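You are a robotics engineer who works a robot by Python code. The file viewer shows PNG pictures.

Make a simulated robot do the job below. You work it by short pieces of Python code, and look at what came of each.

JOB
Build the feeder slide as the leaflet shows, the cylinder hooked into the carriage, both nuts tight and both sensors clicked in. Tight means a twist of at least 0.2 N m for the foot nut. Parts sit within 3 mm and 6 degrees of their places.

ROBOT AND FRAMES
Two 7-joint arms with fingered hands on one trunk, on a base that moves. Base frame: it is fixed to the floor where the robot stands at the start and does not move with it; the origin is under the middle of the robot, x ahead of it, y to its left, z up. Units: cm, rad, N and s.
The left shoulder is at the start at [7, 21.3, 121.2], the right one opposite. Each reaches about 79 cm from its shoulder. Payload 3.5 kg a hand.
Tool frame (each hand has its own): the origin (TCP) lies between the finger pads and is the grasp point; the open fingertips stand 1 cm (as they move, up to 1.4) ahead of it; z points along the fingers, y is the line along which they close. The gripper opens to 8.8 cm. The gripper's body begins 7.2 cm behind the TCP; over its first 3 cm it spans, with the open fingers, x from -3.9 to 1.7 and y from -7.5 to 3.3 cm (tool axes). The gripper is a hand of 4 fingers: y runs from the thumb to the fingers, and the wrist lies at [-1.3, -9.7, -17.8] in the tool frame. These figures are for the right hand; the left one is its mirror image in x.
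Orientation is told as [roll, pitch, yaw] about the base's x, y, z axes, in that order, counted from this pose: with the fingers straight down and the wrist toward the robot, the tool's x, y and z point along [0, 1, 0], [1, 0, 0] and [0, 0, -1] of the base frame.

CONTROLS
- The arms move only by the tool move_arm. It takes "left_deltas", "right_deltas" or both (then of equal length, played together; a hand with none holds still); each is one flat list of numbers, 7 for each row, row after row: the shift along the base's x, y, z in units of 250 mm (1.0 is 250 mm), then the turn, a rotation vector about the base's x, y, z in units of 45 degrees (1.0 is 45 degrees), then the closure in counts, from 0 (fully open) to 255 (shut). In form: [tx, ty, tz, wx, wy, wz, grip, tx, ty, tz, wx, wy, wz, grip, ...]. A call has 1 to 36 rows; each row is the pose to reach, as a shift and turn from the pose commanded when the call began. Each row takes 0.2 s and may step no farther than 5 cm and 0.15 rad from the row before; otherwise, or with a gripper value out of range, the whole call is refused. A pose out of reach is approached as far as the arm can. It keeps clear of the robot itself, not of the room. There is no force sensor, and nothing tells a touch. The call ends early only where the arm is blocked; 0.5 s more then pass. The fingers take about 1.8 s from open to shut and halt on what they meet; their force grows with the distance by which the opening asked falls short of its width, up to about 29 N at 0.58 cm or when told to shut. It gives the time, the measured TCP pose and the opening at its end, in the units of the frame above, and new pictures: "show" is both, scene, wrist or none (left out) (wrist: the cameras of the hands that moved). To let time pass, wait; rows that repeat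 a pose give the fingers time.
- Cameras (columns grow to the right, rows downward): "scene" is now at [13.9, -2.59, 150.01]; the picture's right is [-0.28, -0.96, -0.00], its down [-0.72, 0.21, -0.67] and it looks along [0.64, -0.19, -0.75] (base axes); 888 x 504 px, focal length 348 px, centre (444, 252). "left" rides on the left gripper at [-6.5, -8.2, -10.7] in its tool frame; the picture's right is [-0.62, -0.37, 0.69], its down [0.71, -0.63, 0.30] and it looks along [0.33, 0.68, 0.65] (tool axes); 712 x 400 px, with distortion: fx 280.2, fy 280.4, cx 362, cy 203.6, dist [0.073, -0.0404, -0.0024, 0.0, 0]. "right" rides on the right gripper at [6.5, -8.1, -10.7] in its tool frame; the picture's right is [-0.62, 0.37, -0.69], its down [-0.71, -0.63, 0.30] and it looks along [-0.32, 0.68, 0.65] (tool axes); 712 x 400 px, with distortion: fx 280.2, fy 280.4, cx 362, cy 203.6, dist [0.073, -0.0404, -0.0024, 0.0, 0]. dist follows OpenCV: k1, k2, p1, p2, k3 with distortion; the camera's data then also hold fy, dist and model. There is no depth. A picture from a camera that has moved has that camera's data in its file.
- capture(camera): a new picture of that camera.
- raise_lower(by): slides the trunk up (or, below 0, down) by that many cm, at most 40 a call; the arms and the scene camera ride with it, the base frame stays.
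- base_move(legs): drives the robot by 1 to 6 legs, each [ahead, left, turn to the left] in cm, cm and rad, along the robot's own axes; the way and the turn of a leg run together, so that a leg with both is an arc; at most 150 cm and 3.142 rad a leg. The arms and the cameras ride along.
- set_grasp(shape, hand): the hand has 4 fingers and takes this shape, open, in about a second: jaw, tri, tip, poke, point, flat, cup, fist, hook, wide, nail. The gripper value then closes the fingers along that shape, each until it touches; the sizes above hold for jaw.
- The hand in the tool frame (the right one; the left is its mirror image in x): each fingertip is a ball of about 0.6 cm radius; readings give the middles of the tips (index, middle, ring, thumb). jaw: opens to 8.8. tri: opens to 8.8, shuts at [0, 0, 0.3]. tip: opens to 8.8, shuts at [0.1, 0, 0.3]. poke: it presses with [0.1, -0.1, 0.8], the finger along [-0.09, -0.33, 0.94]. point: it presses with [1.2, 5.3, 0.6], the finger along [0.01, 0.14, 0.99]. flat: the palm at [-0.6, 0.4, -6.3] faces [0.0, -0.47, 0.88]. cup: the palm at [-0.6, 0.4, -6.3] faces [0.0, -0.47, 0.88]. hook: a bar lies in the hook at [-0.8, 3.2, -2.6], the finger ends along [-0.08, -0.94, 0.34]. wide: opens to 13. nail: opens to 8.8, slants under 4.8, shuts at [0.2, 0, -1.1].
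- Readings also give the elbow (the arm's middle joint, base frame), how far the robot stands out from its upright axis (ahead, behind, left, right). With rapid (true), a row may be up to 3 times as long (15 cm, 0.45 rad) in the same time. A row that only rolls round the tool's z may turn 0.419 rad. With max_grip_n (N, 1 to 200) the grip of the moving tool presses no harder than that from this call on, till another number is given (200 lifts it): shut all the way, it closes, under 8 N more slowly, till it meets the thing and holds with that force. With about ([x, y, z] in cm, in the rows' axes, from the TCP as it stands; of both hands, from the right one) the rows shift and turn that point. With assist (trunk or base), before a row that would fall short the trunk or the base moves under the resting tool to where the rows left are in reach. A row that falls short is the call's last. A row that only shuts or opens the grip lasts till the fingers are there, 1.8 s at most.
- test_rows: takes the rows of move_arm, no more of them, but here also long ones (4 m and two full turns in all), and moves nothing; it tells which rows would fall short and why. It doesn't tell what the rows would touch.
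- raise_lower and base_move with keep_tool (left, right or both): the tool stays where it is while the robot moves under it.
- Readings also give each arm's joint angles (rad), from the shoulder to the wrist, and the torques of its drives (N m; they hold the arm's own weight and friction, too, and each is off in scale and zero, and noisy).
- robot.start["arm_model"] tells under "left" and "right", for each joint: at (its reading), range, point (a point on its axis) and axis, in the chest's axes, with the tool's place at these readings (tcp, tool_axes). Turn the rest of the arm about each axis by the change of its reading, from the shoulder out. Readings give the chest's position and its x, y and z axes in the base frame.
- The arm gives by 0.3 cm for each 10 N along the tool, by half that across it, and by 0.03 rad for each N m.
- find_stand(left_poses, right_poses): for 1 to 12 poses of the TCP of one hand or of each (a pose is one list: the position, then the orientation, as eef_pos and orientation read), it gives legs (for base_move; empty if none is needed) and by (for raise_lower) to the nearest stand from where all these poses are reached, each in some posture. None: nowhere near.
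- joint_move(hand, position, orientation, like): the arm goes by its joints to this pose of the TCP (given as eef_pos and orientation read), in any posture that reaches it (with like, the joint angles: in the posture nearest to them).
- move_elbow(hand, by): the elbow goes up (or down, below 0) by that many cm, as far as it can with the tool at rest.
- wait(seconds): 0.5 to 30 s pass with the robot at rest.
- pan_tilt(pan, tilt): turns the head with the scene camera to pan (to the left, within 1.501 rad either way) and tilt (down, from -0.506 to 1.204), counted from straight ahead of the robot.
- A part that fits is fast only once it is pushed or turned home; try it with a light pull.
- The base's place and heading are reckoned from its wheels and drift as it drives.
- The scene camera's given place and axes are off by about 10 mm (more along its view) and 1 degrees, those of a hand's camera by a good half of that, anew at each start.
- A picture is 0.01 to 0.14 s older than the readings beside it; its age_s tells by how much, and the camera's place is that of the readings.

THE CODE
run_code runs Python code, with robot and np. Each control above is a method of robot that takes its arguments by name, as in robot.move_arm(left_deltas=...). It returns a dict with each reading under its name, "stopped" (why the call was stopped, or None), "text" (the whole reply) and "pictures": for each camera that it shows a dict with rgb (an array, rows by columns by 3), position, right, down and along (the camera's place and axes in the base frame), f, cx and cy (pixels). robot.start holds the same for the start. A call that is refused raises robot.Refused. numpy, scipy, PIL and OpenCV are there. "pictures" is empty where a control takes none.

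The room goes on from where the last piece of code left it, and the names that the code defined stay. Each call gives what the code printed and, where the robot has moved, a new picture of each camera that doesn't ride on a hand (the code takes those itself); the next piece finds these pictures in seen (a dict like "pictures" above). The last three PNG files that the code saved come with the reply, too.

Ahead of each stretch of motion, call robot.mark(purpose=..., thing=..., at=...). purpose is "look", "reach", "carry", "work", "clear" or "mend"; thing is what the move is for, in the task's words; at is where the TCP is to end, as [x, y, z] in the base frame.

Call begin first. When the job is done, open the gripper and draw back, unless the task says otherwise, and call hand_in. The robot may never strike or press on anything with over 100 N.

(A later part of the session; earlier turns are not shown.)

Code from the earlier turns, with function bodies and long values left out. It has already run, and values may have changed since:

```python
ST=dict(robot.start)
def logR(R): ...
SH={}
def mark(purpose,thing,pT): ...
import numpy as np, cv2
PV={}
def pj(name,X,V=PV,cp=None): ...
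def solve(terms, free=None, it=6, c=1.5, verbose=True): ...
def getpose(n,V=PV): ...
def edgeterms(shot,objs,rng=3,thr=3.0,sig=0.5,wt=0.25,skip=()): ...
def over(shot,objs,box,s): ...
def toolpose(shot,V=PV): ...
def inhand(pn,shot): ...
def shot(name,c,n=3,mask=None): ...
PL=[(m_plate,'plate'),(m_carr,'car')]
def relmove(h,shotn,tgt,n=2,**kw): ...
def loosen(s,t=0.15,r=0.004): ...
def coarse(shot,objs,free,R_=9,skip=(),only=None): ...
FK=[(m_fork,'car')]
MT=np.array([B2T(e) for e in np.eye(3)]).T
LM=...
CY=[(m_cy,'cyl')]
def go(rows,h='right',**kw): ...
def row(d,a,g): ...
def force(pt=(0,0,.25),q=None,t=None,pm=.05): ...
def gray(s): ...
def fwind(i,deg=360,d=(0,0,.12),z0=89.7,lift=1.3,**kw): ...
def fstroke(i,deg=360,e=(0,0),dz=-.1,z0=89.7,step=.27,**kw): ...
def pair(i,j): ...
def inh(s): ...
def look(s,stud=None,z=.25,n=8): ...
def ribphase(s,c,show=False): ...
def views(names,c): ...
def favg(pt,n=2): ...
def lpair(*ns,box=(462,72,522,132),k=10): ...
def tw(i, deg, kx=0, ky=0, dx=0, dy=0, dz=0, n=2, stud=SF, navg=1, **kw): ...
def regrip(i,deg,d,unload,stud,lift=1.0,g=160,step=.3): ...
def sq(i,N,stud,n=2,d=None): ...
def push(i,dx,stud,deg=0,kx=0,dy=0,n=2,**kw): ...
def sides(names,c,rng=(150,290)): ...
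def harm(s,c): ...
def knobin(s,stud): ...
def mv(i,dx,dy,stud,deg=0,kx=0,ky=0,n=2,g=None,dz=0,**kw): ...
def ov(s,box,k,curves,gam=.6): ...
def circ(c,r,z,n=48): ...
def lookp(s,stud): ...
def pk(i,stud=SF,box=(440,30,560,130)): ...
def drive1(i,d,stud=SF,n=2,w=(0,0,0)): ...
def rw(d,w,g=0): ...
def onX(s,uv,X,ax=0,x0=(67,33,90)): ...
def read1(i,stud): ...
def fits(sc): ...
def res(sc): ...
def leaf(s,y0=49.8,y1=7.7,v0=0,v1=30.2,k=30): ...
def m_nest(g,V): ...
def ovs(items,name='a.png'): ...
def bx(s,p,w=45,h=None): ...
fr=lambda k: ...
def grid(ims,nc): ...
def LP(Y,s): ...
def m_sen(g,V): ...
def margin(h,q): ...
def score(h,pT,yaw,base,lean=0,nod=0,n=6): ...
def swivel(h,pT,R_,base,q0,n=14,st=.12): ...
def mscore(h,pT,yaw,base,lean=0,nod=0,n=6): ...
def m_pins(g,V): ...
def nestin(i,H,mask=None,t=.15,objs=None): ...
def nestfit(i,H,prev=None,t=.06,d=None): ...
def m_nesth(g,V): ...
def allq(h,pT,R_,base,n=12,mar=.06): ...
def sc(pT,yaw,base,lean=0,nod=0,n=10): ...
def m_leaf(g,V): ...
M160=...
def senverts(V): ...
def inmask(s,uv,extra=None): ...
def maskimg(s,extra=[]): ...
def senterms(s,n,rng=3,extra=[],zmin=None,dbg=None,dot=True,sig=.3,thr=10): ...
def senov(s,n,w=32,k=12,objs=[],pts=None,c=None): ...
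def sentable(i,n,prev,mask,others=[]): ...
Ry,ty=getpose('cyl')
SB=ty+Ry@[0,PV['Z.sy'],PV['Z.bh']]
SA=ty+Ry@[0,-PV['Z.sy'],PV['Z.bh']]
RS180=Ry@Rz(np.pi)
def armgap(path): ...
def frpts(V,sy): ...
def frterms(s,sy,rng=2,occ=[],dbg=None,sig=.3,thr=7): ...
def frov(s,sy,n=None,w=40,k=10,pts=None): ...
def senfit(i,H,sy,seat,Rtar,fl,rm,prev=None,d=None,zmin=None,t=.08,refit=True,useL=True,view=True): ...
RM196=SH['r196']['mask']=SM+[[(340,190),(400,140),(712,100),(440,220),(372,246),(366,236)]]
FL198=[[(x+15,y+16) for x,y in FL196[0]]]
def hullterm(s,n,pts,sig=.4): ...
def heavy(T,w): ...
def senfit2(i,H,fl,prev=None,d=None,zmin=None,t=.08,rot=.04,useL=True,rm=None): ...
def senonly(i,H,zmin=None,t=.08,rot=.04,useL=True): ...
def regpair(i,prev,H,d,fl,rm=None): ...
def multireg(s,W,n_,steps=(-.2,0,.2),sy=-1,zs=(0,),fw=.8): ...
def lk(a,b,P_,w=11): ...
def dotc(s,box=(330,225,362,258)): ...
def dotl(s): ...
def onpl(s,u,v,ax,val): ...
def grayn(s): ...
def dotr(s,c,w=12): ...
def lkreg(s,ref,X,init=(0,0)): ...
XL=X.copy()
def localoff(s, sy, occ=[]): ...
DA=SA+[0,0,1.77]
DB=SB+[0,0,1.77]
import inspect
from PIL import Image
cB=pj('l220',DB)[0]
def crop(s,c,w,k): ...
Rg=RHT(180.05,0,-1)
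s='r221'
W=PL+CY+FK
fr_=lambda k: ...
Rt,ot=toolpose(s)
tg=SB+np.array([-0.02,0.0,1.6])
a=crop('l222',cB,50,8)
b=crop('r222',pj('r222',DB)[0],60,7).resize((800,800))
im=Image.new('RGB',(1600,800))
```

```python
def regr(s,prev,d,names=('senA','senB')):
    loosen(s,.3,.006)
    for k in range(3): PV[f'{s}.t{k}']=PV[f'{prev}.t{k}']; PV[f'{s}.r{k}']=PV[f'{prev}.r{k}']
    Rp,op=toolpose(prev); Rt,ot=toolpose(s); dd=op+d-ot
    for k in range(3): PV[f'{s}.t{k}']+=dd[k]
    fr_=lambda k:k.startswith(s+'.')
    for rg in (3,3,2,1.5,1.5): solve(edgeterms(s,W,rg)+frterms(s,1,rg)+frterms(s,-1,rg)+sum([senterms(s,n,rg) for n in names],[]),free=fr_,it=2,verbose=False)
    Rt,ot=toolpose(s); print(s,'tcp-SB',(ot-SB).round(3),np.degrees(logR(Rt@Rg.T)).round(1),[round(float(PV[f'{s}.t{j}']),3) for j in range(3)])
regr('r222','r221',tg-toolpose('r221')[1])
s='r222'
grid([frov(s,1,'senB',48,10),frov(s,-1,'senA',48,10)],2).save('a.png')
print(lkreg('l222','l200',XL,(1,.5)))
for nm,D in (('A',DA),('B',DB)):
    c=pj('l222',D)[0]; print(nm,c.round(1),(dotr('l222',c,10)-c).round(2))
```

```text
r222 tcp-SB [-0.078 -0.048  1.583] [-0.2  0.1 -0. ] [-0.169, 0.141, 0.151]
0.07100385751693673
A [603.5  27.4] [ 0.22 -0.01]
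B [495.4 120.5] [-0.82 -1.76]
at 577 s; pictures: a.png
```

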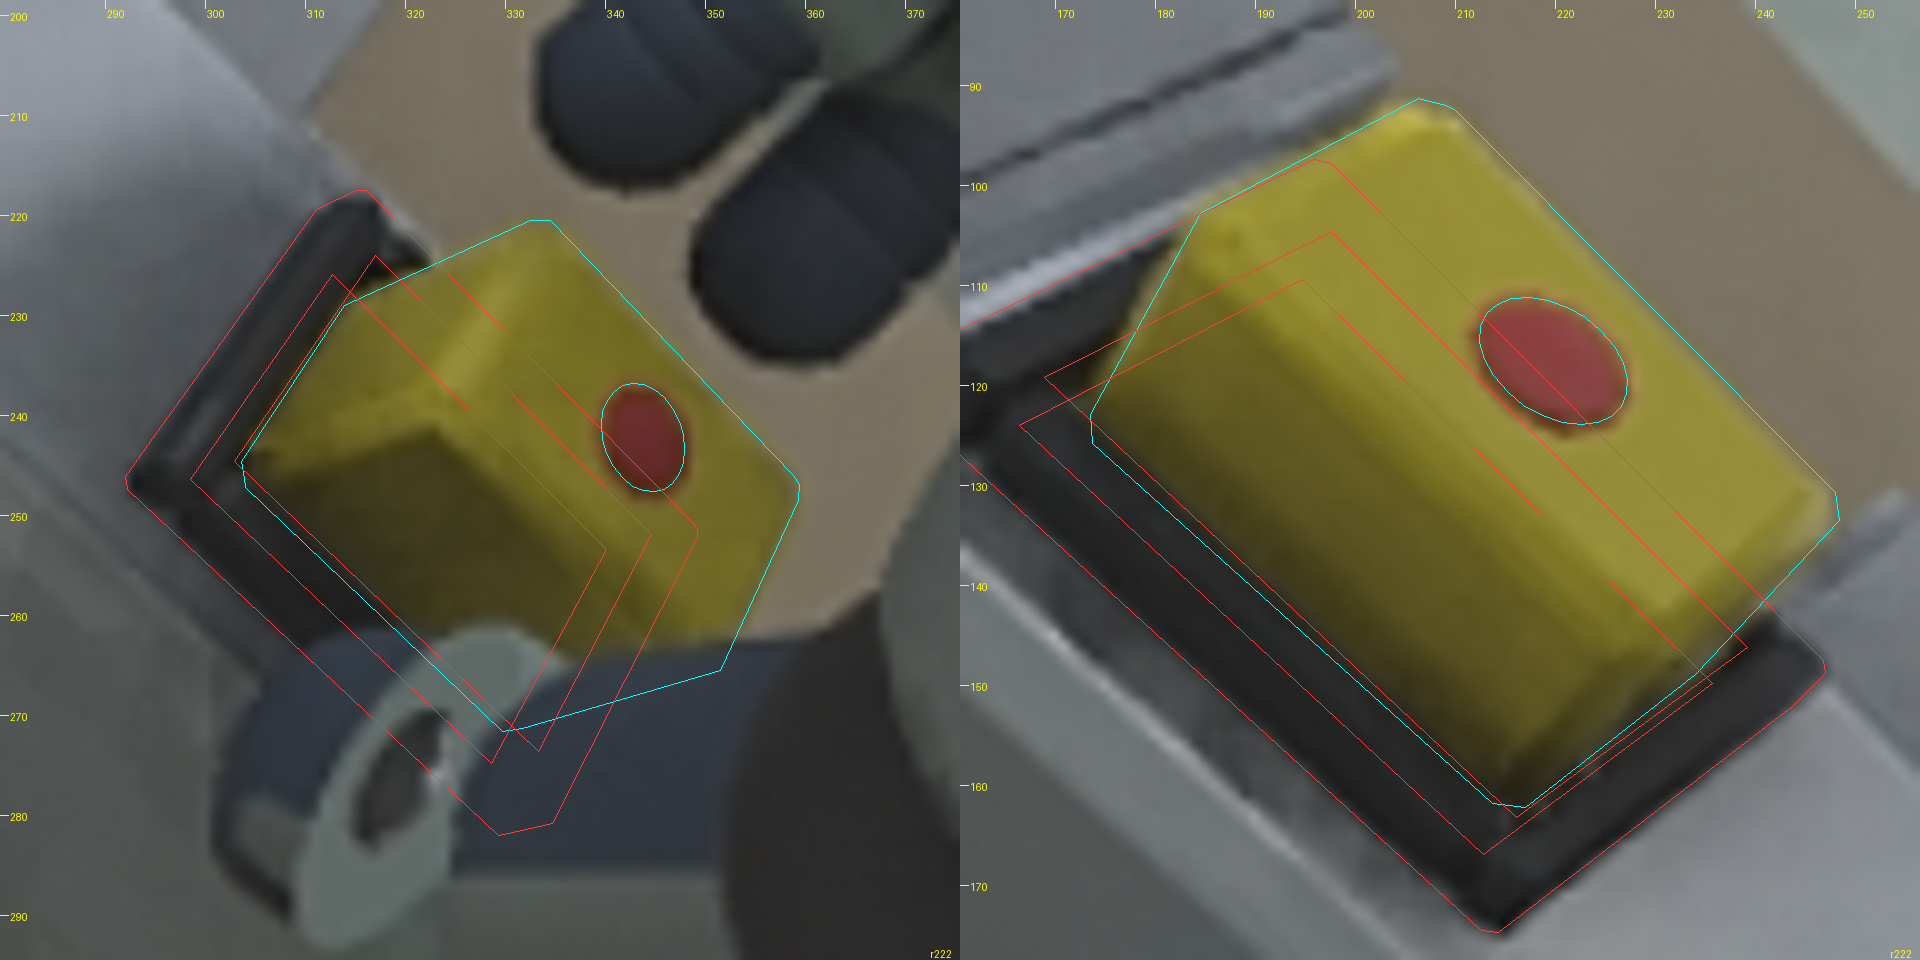

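```python
r=go(row([0,0,0],0,255),max_grip_n=12)
w=force(pt=(0,0,1.6)); print(ST['right_fingertips'])
def look(i):
    shot(f'r{i}','right',3,mask=RM196); shot(f'l{i}','left',3,mask=LM+FL198)
    e=lkreg(f'l{i}','l200',XL,(1,.5))
    for nm,D in (('A',DA),('B',DB)):
        c=pj(f'l{i}',D)[0]; print(nm,c.round(1),(dotr(f'l{i}',c,10)-c).round(2),round(float(e),3))
    a=crop(f'l{i}',cB,50,8); b=crop(f'r{i}',[330,245],50,8)
    im=Image.new('RGB',(1600,800)); im.paste(a,(0,0)); im.paste(b,(800,0)); im.save('b.png')
look(223)
```

```text
right T [67.97 35.54 91.16] rpy(deg) [  -0.3   -1.2 -179.5] w 0.99 q [1.674, 0.068, 0.855, 1.447, 0.393, -0.688, -2.313] elbowT [ 84.  16. 129.] tau [13.9, -0.17, 3.82, -1.82, -0.41, -0.3, 0.02] t 578.2
dtau [-0.35 -0.11 -0.68 -0.3  -0.   -0.08 -0.03] wrench [ 0.17  0.15  1.05 -0.05  0.   -0.04] sd [0.42 0.66 1.07 0.1  0.05 0.05]
[[0.73, 1.03, 0.26], [-0.77, 0.97, 0.29], [-2.14, -0.6, -4.8], [-0.02, -1.21, 0.22]]
A [603.3  27.6] [0.11 0.03] 0.06
B [495.2 120.6] [-1.22 -1.76] 0.06
at 578 s; pictures: scene, b.png
```

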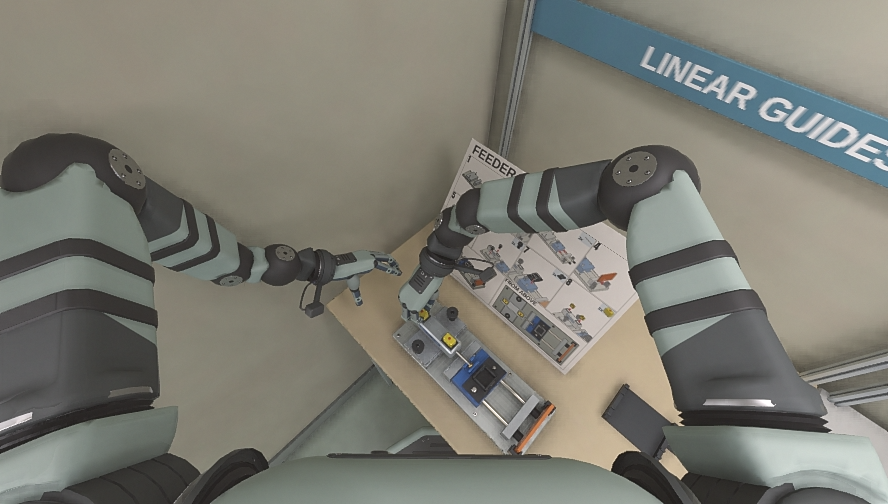

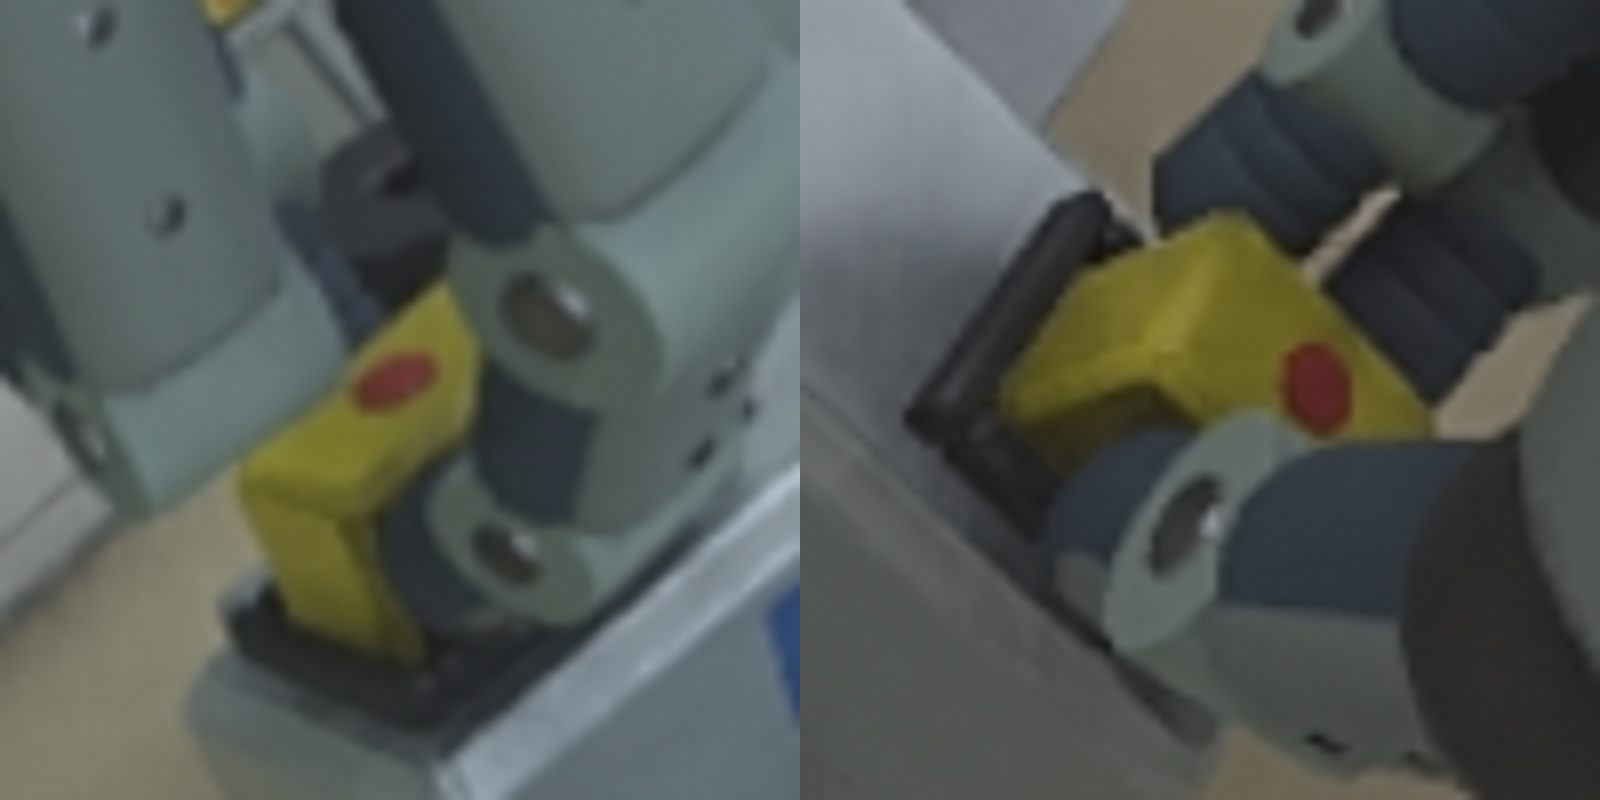

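```python
mark('work','left sensor',tg+[0,0,.25])
r=go(row([0,0,.12],0,255)+row([0,0,.25],0,255))
w=force(pt=(0,0,1.6)); print(ST['right_fingertips'])
look(224)
```

```text
right T [67.97 35.52 91.44] rpy(deg) [  -0.2   -1.2 -179.3] w 0.93 q [1.679, 0.072, 0.857, 1.45, 0.393, -0.689, -2.309] elbowT [ 84.  16. 129.] tau [14.79, 0.29, 3.72, -1.28, -0.4, -0.36, 0.05] t 579.1
dtau [ 0.53  0.33 -0.79  0.26  0.01 -0.14 -0.  ] wrench [ 0.54 -0.28 -0.13 -0.05 -0.   -0.03] sd [0.42 0.66 1.07 0.1  0.05 0.05]
[[0.73, 1.03, 0.26], [-0.72, 1.03, 0.32], [-2.15, -0.53, -5.32], [-0.02, -1.21, 0.22]]
A [603.5  27.6] [ 0.18 -0.02] 0.066
B [495.4 120.6] [-2.44 -5.44] 0.066
at 579 s; pictures: scene, b.png
```

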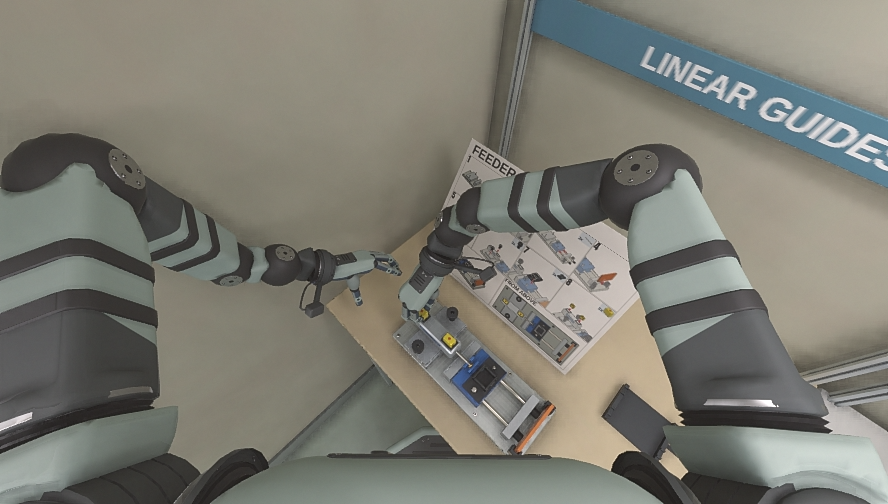

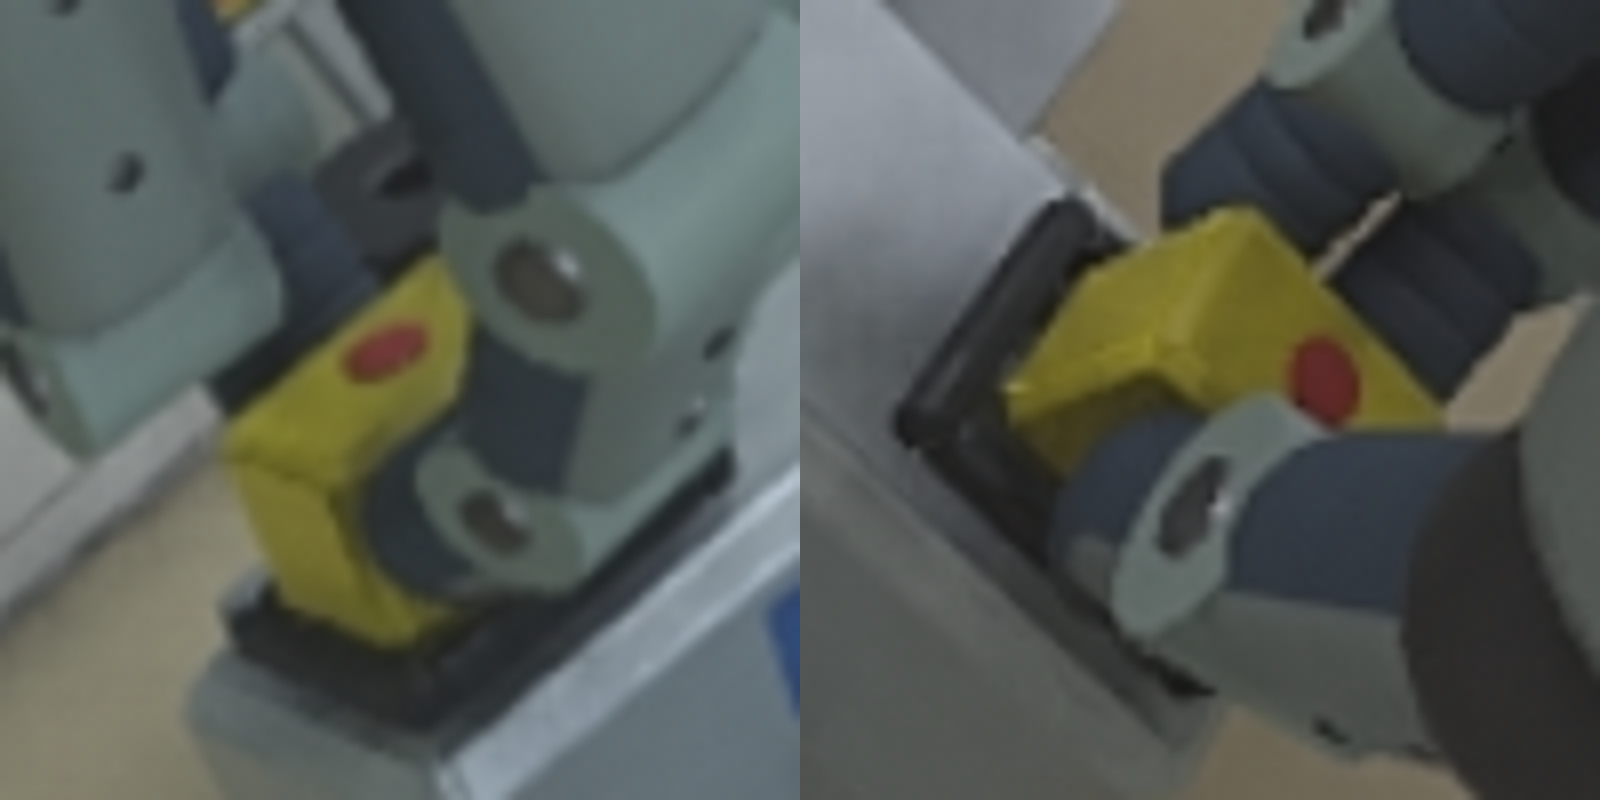

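```python
mark('mend','left sensor',tg+[0,0,1.05])
r=go(row([0,0,.4],0,255)+row([0,0,.8],0,255))
wf=force(pt=(0,0,1.6)); print(ST['right_fingertips'])
look(225)
regr('r223','r222',np.array([0,0,0.02]))
H=inhand('senB','r223'); print(H[1])
regr('r225','r223',np.array([0,0,1.05]),names=('senA',))
H2=senfit(225,H,1,SB,RS180,FL198,RM196)
```

```text
right T [67.97 35.4  92.32] rpy(deg) [  -0.1   -1.1 -179.4] w 0.93 q [1.698, 0.079, 0.866, 1.471, 0.396, -0.691, -2.297] elbowT [ 85.  16. 129.] tau [14.55, 0.25, 3.68, -1.61, -0.41, -0.35, 0.1] t 580.0
dtau [ 0.32  0.21 -0.89 -0.05  0.   -0.13  0.05] wrench [ 0.52 -0.13  0.18 -0.06 -0.    0.03] sd [0.42 0.67 1.06 0.1  0.05 0.05]
[[0.73, 1.03, 0.26], [-0.72, 1.03, 0.32], [-2.12, -0.42, -5.54], [-0.02, -1.21, 0.22]]
A [603.2  27.7] [0.07 0.02] 0.068
code385:3: RuntimeWarning: invalid value encountered in divide
  c=np.round(c).astype(int); box=(c[0]-w,c[1]-w,c[0]+w,c[1]+w); a=SH[s]['rgb'][box[1]:box[3],box[0]:box[2]].astype(float); m=np.clip(a[...,0]-a[...,1]-15,0,None); yy,xx=np.mgrid[box[1]:box[3],box[0]:box[2]]; return np.array([(m*xx).sum(),(m*yy).sum()])/m.sum()
B [495.1 120.8] [nan nan] 0.068
r223 tcp-SB [-0.072 -0.067  1.589] [-0.1  0.2 -0. ] [-0.167, 0.137, 0.133]
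[-0.08398367 -0.15038631  1.46754255]
r225 tcp-SB [-0.106 -0.104  2.616] [-0.1  0.1  0. ] [-0.206, 0.243, -0.006]
in hand [-0.086 -0.136  1.385] [-0.7 -0.2  0.9] | sensor-seat [ 0.003 -0.02   1.229] top [-0.026 -0.024  1.228] rot [ 0.2 -0.9 -0.7] tcp [-0.106 -0.104  2.616]
at 580 s; pictures: scene, b.png, a.png
```

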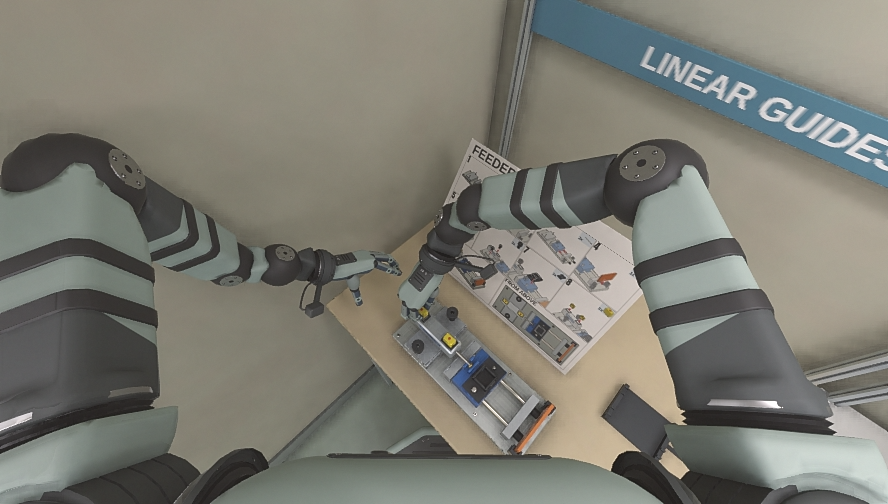

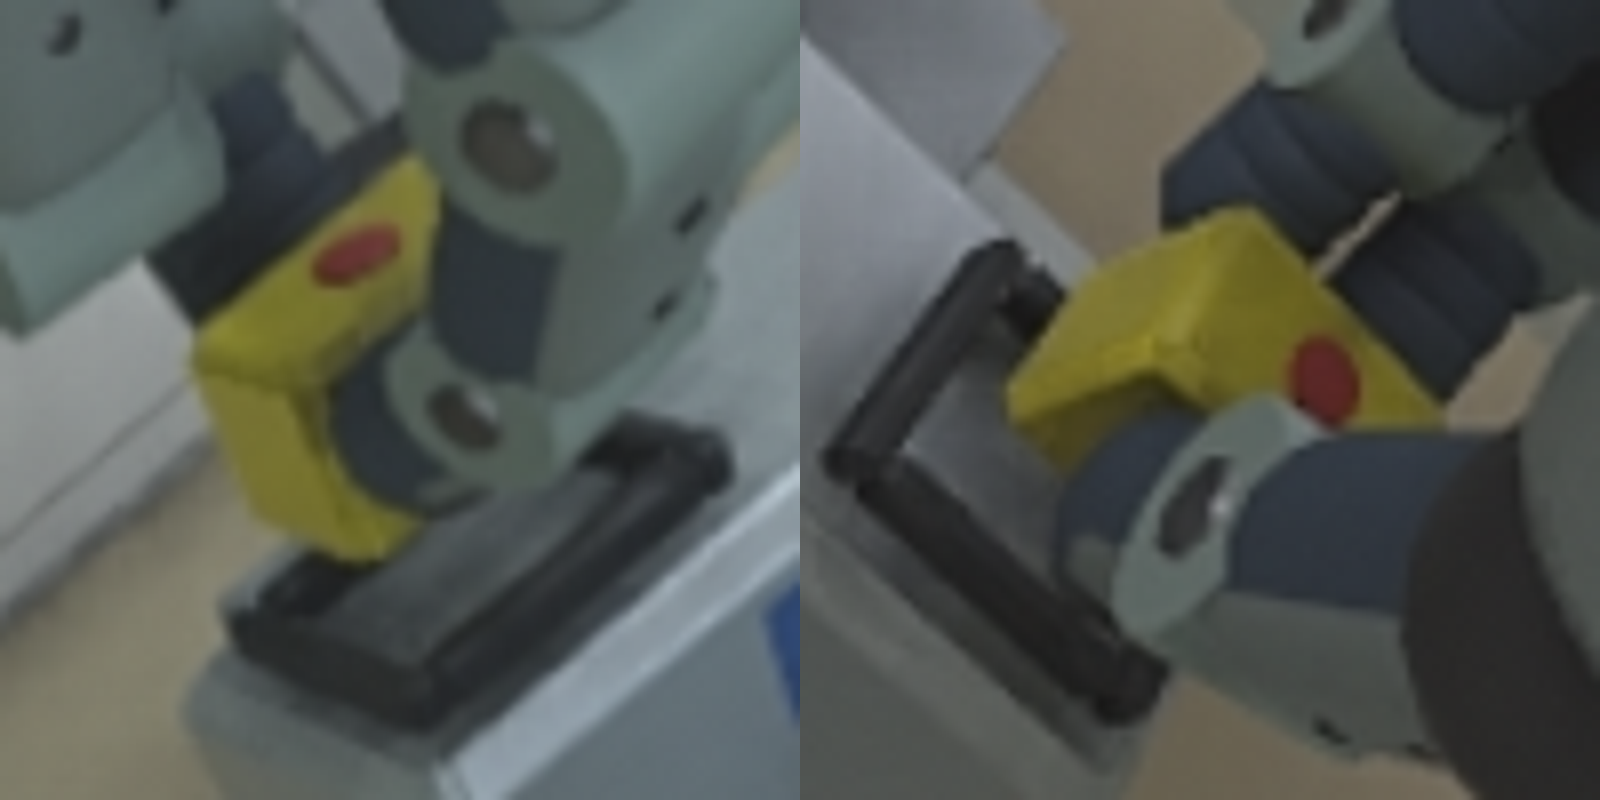

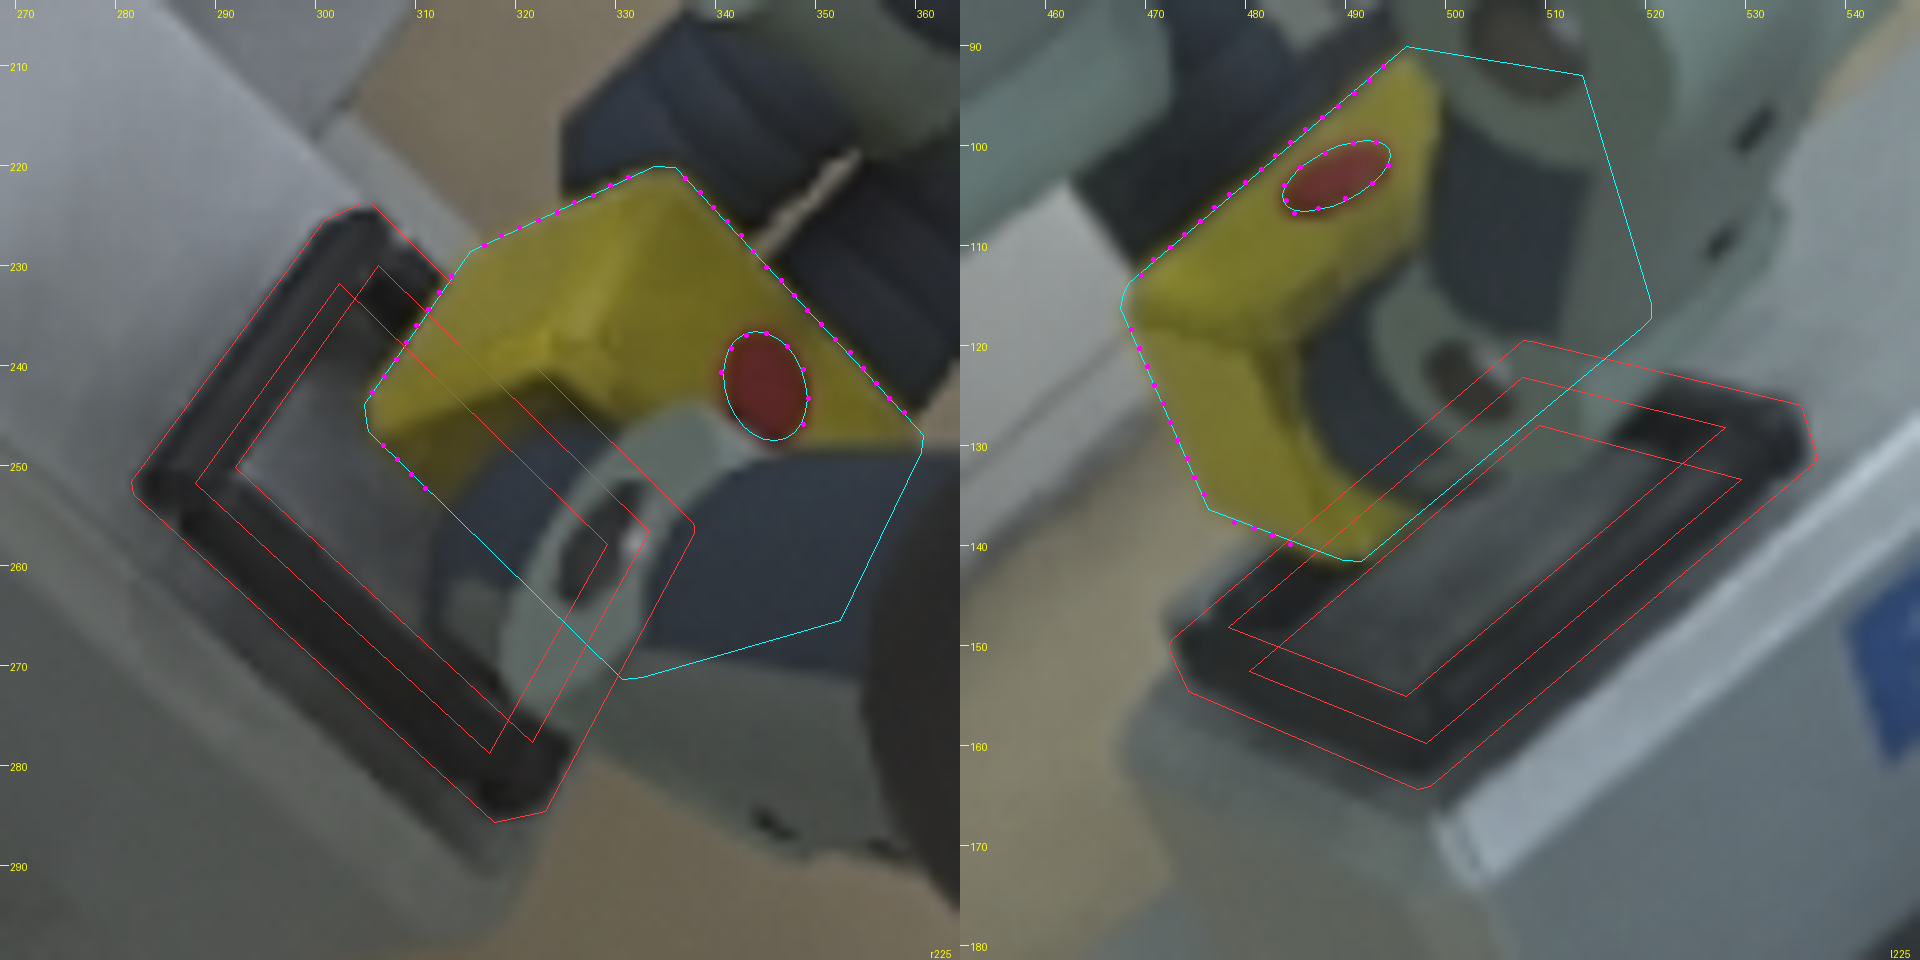

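```python
mark('mend','left sensor',SB+[-.1,-.1,1.55])
r=go(row([0.005,.01,-.55],0,255)+row([.01,.015,-.9],0,255)+row([.01,.015,-1.03],0,255))
w=force(pt=(0,0,1.6)); print(ST['right_fingertips'])
look(226)
regr('r226','r225',np.array([0,0,-1.03]),names=('senA',))
H3=senfit(226,H2,1,SB,RS180,FL198,RM196,zmin=.45)
```

```text
right T [68.04 35.53 91.3 ] rpy(deg) [  -0.2   -1.2 -179.4] w 0.93 q [1.676, 0.066, 0.85, 1.445, 0.384, -0.691, -2.307] elbowT [ 85.  16. 129.] tau [13.92, -0.01, 3.64, -1.88, -0.48, -0.09, 0.02] t 581.0
dtau [-0.34  0.04 -0.84 -0.33 -0.07  0.13 -0.03] wrench [-0.55  0.15  2.05 -0.05 -0.    0.  ] sd [0.42 0.66 1.07 0.1  0.05 0.05]
[[0.73, 1.03, 0.26], [-0.72, 1.03, 0.32], [-2.12, -0.42, -5.54], [0.1, -1.16, 0.15]]
A [602.8  28.6] [ 0.19 -0.05] 0.045
B [494.8 121.6] [-1.4  -4.97] 0.045
r226 tcp-SB [-0.059 -0.058  1.678] [-0.1  0.2 -0. ] [-0.224, 0.161, 0.081]
in hand [-0.084 -0.12   1.352] [-0.8 -1.9  0.4] | sensor-seat [0.034 0.025 0.323] top [ 0.031 -0.035  0.322] rot [ 2.  -0.1 -1.2] tcp [-0.059 -0.058  1.678]
at 581 s; pictures: scene, b.png, a.png
```

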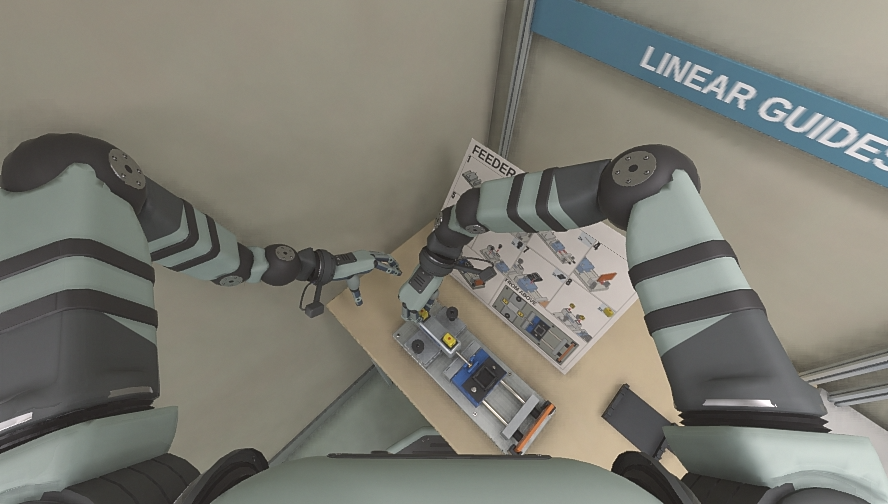

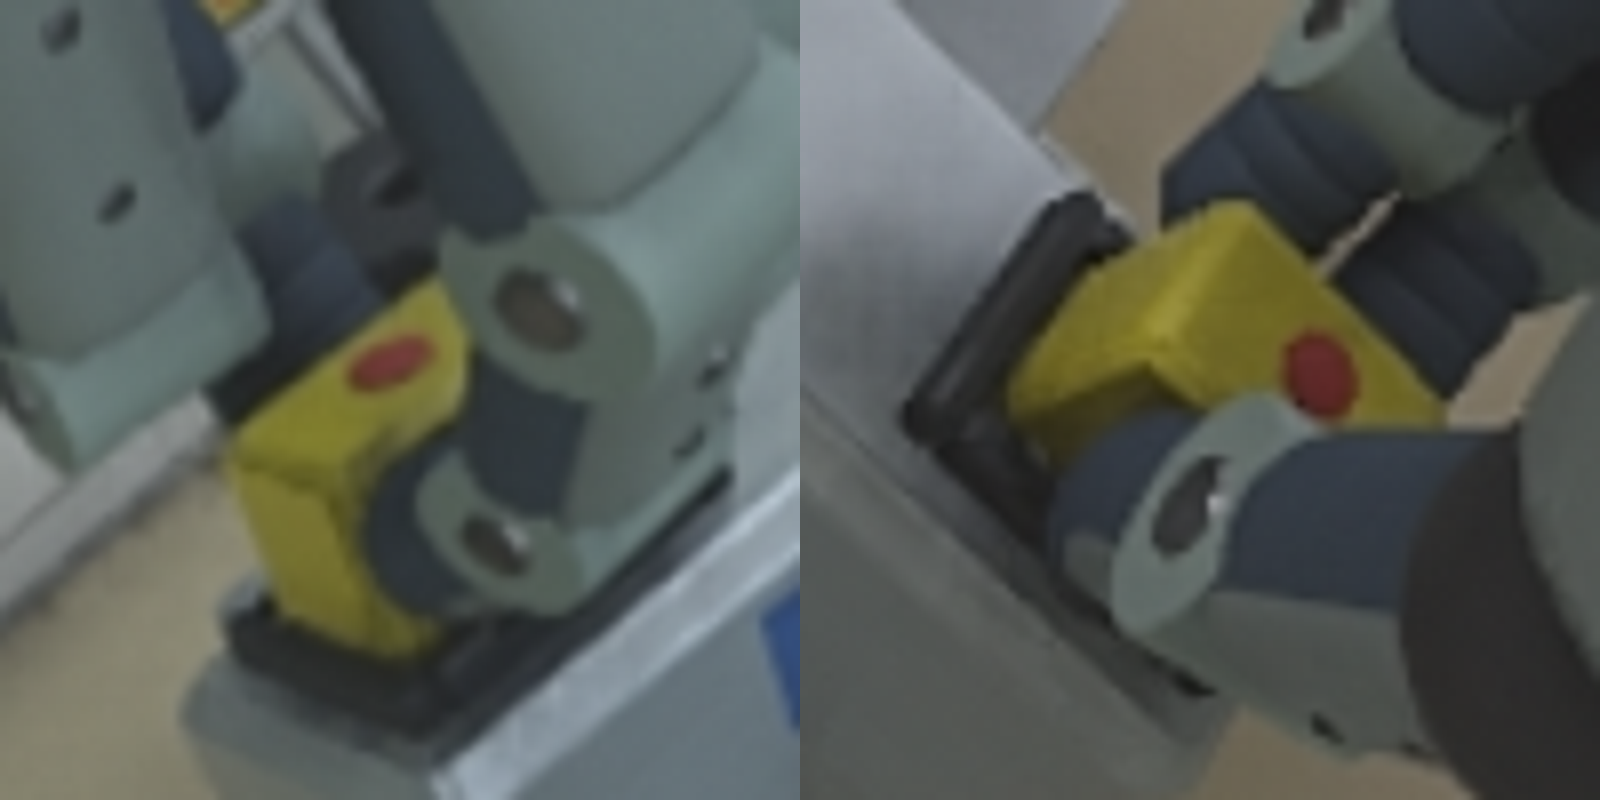

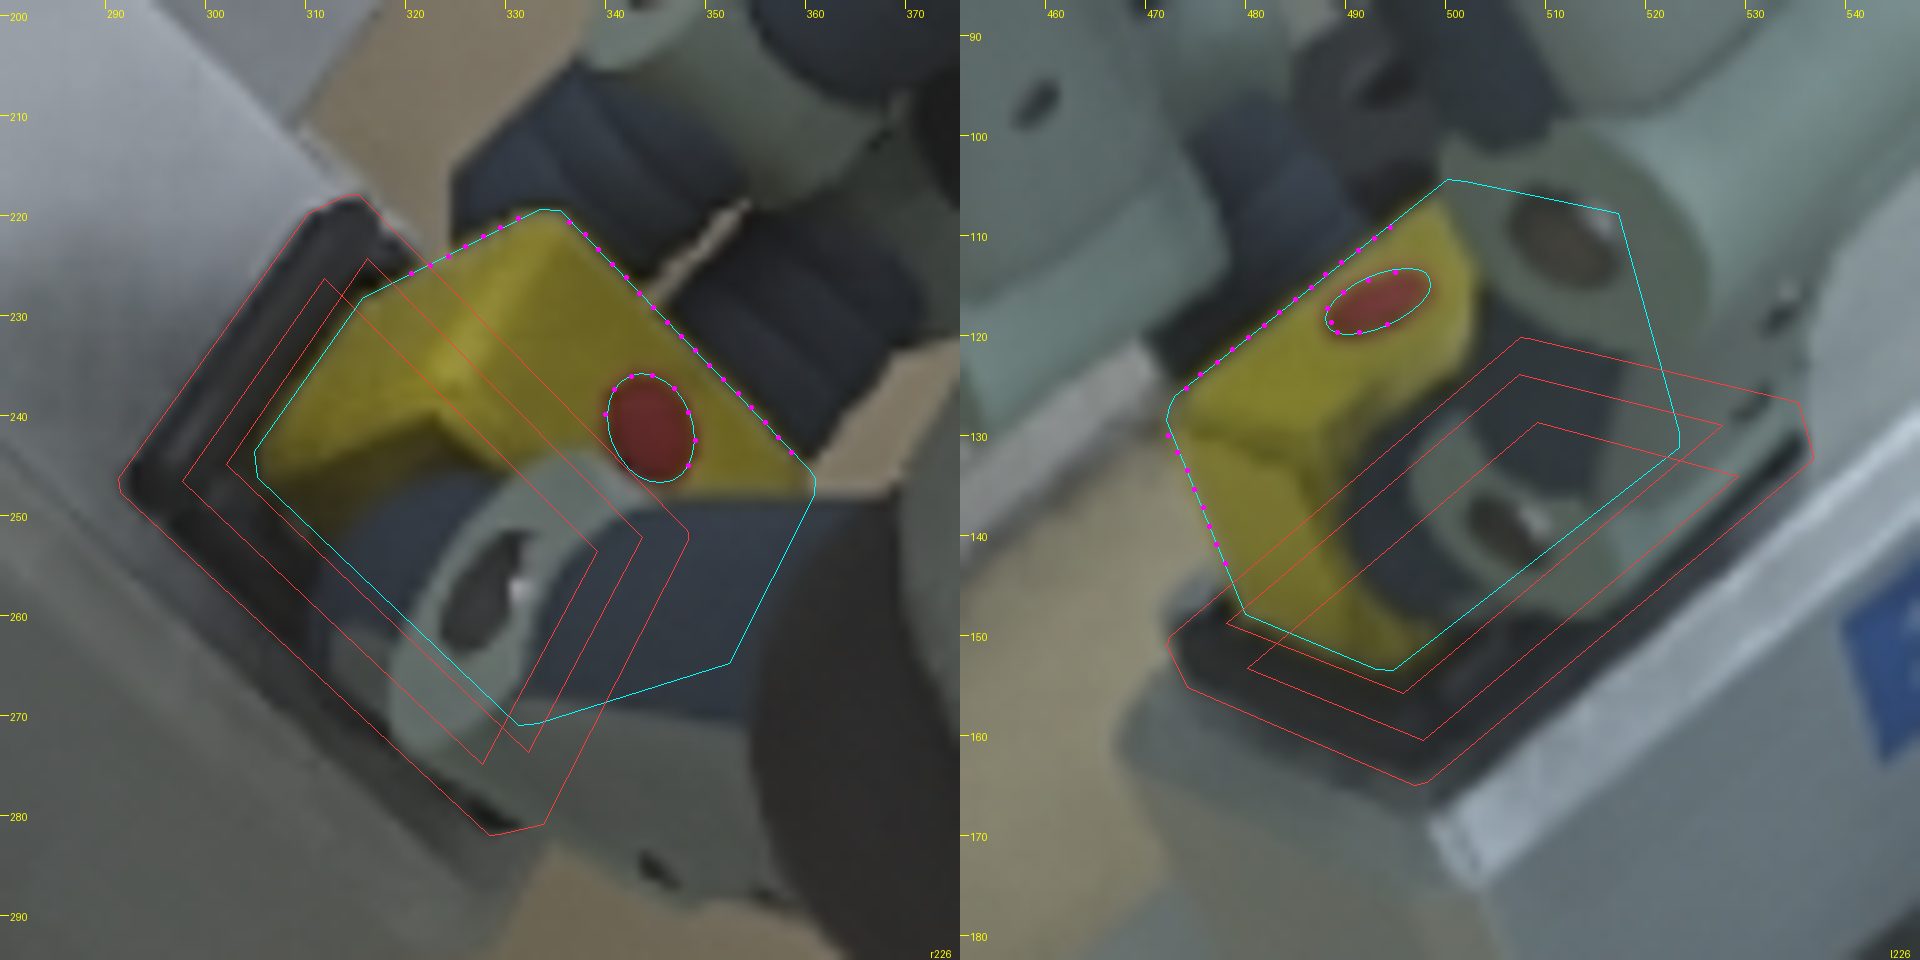

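```python
for i in list(range(196,203))+[225,226]:
    try:
        Rn,tn=getpose(f'se{i}'); print(i,(Ry.T@(tn-SB)).round(3),np.degrees(logR(Rn@RS180.T)).round(1),SH[f'r{i}']['tips'])
    except Exception as e: print(i,'-')
for i in range(207,220):
    try:
        Rn,tn=getpose(f'se{i}'); print(i,(Ry.T@(tn-SA)).round(3),np.degrees(logR(Rn@RS180.T)).round(1),SH[f'r{i}']['tips'])
    except Exception as e: print(i,'-')
def lcrop(s,c,w,k,gain=1.6,gam=.7):
    a=np.clip(SH[s]['rgb'].astype(float)/255*gain,0,1)**gam*255; im=Image.fromarray(a.astype(np.uint8)); c=np.round(c).astype(int)
    return im.crop((c[0]-w,c[1]-w,c[0]+w,c[1]+w)).resize((2*w*k,2*w*k),Image.BICUBIC)
ims=[lcrop(s,pj(s,SB+[0,1.1,.4])[0],22,11) for s in ('l223','l224','l226','l198')]+[lcrop(s,pj(s,SB+[0,-1.1,.4])[0],22,11) for s in ('r223','r224','r226','r198')]
grid(ims,4).save('a.png')
```

```text
196 [0.021 0.436 1.633] [ 0.5 -1.9 -0.9] [[0.71, 0.89, 0.22], [-0.71, 0.88, 0.34], [-2.21, -0.31, -5.61], [-0.04, -1.19, 0.22]]
197 [0.028 0.039 0.642] [0.4 0.4 0.2] [[0.71, 0.89, 0.22], [-0.71, 0.88, 0.34], [-2.21, -0.31, -5.61], [-0.04, -1.19, 0.22]]
198 [-0.007 -0.019  0.019] [-0.3 -0.2 -0. ] [[0.71, 0.89, 0.22], [-0.75, 0.82, 0.3], [-2.21, -0.31, -5.61], [-0.04, -1.19, 0.22]]
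199 [ 0.002 -0.025  0.002] [-0.4 -0.8  0.2] [[0.71, 0.89, 0.22], [-0.76, 0.89, 0.21], [-2.21, -0.31, -5.61], [0.07, -1.3, 0.2]]
200 [ 0.023 -0.018  0.023] [-0.3 -0.7 -0.1] [[0.71, 0.89, 0.22], [-0.89, 0.84, 0.3], [-2.21, -0.31, -5.61], [0.07, -1.3, 0.2]]
201 [ 0.01  -0.023  0.014] [-0.5 -0.8  0.2] [[0.82, 0.86, 0.35], [-0.77, 0.9, 0.34], [-2.21, -0.31, -5.61], [0.07, -1.3, 0.2]]
202 -
225 [ 0.003 -0.02   1.229] [ 0.2 -0.9 -0.7] [[0.73, 1.03, 0.26], [-0.72, 1.03, 0.32], [-2.12, -0.42, -5.54], [-0.02, -1.21, 0.22]]
226 [0.034 0.025 0.323] [ 2.  -0.1 -1.2] [[0.73, 1.03, 0.26], [-0.72, 1.03, 0.32], [-2.12, -0.42, -5.54], [0.1, -1.16, 0.15]]
207 -
208 [37.705 22.38  -7.001] [  4.2   2.7 171.3] [[0.69, 0.8, 0.3], [-0.68, 1.34, 0.33], [-2.15, -0.39, -5.49], [0.04, -1.52, 0.23]]
209 -
210 [ 24.864 -16.235  21.42 ] [ -0.4   1.4 159.4] [[0.69, 0.8, 0.3], [-0.68, 1.34, 0.33], [-2.15, -0.39, -5.49], [0.04, -1.52, 0.23]]
211 [-0.027  0.098  1.444] [  1.6  -0.8 177.8] [[0.69, 0.8, 0.3], [-0.68, 1.34, 0.33], [-2.15, -0.39, -5.49], [0.04, -1.52, 0.23]]
212 [0.05  0.013 0.627] [ -1.    1.3 174.2] [[0.75, 0.58, 0.17], [-0.81, 1.37, 0.35], [-2.15, -0.39, -5.49], [0.19, -1.42, 0.23]]
213 [ 0.054 -0.002  0.619] [ -1.2   1.8 174.2] [[0.75, 0.58, 0.17], [-0.81, 1.37, 0.35], [-2.15, -0.39, -5.49], [0.19, -1.42, 0.23]]
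214 [-0.016  0.054 -0.095] [ -1.5   0.5 179.9] [[0.75, 0.58, 0.17], [-0.81, 1.37, 0.35], [-2.15, -0.39, -5.49], [-0.07, -1.37, 0.21]]
215 -
216 -
217 [-0.018  0.001  0.032] [ -2.   -0.2 179.3] [[0.76, 0.54, 0.2], [-0.73, 1.44, 0.33], [-2.15, -0.39, -5.49], [0.07, -1.53, 0.18]]
218 [ 0.016 -0.071  0.071] [   2.3   -0.1 -178.6] [[0.76, 0.54, 0.2], [-0.7, 1.41, 0.29], [-2.15, -0.39, -5.49], [0.07, -1.53, 0.18]]
219 -
at 581 s; pictures: a.png
```

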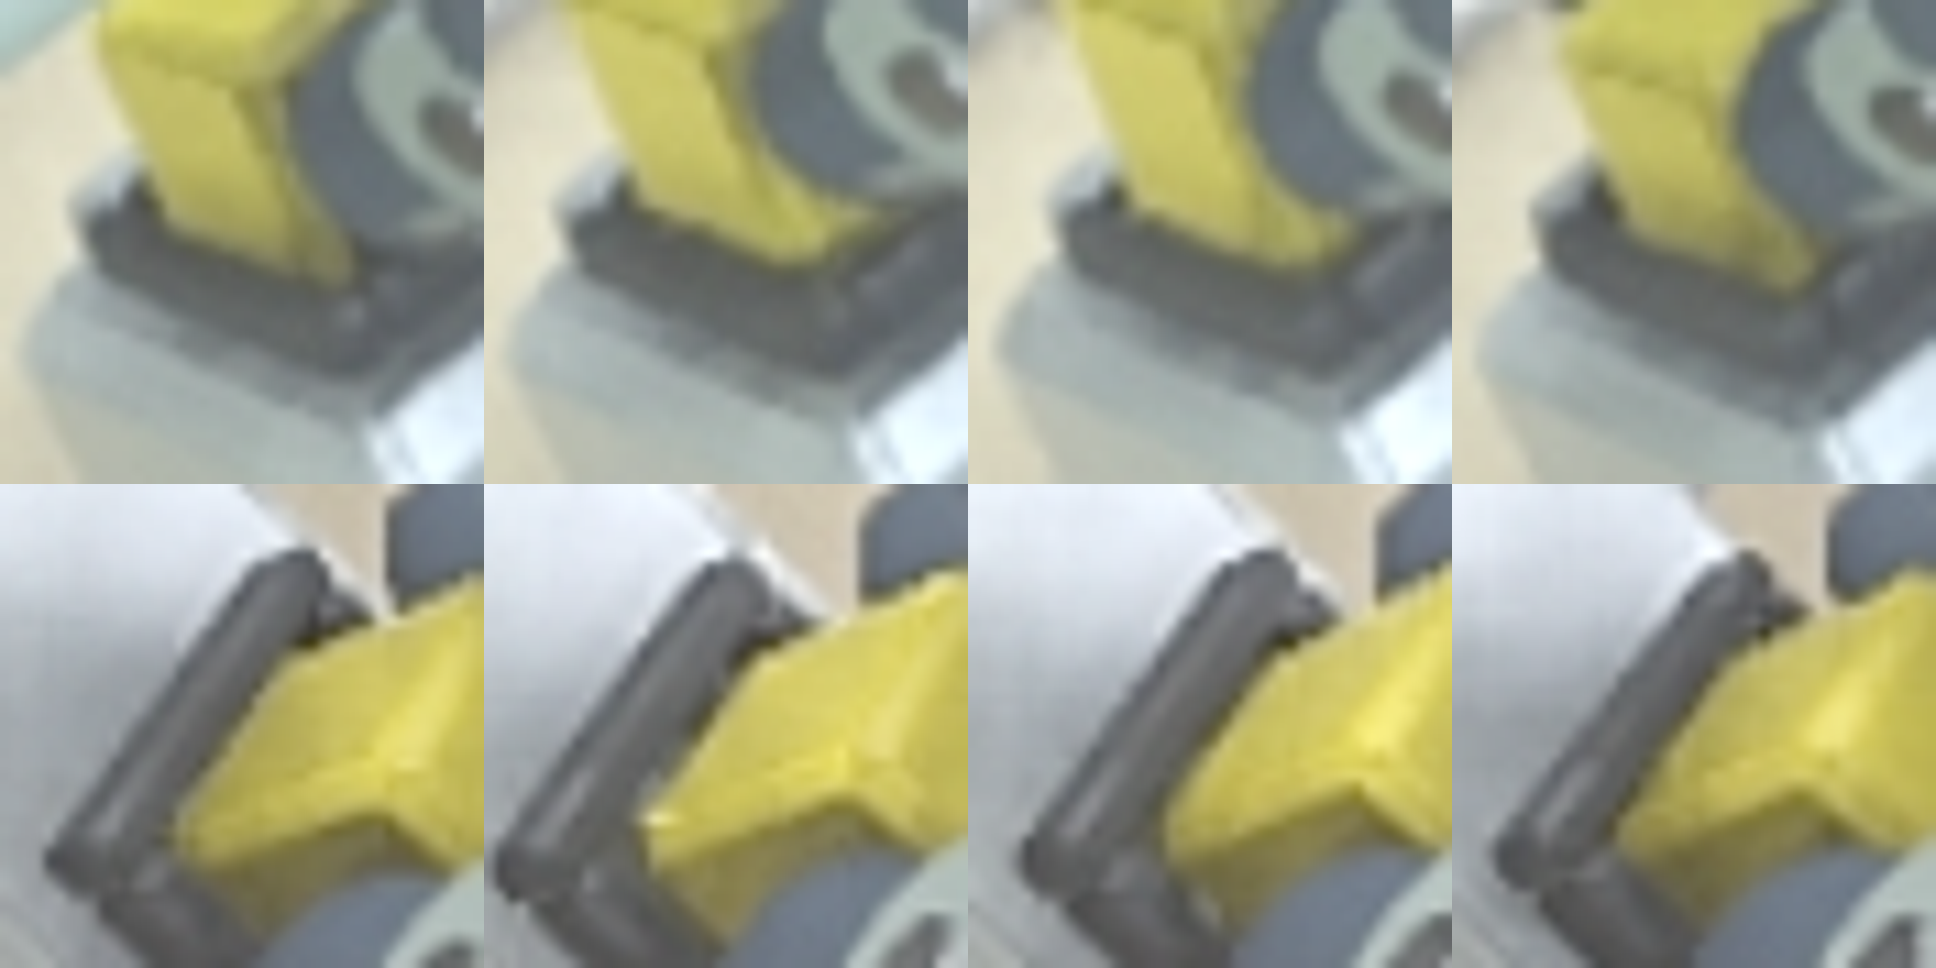

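```python
r=go(row([-.03,-.07,.02],0,255)+row([-.035,-.07,-.1],0,255)+row([-.035,-.06,-.24],0,255))
w=force(pt=(0,0,1.6)); print(ST['right_fingertips'])
look(227)
regr('r227','r226',np.array([-.03,-.06,-.24]),names=('senA',))
H4=senfit(227,H2,1,SB,RS180,FL198,RM196,zmin=.45)
```

```text
right T [68.   35.51 91.09] rpy(deg) [  -0.2   -1.2 -179.3] w 0.93 q [1.651, 0.075, 0.883, 1.435, 0.435, -0.681, -2.342] elbowT [ 84.  16. 128.] tau [13.59, -0.24, 3.64, -1.17, -0.24, 0.12, -0.02] t 581.8
dtau [-0.67 -0.08 -0.95  0.24  0.15  0.35 -0.07] wrench [-0.52 -0.05  3.56  0.   -0.   -0.03] sd [0.41 0.66 1.06 0.1  0.05 0.05]
[[0.73, 1.03, 0.26], [-0.72, 1.03, 0.32], [-2.12, -0.42, -5.54], [0.1, -1.16, 0.15]]
A [603.4  28.1] [0.14 0.05] 0.078
B [495.5 121. ] [-0.47 -1.49] 0.078
r227 tcp-SB [-0.091 -0.051  1.495] [-0.1  0.2  0. ] [-0.22, 0.191, 0.11]
in hand [-0.06  -0.142  1.372] [0.2 0.2 0.5] | sensor-seat [0.022 0.007 0.121] top [-0.008  0.01   0.12 ] rot [-0.1 -1.  -1.3] tcp [-0.091 -0.051  1.495]
at 582 s; pictures: scene, b.png, a.png
```

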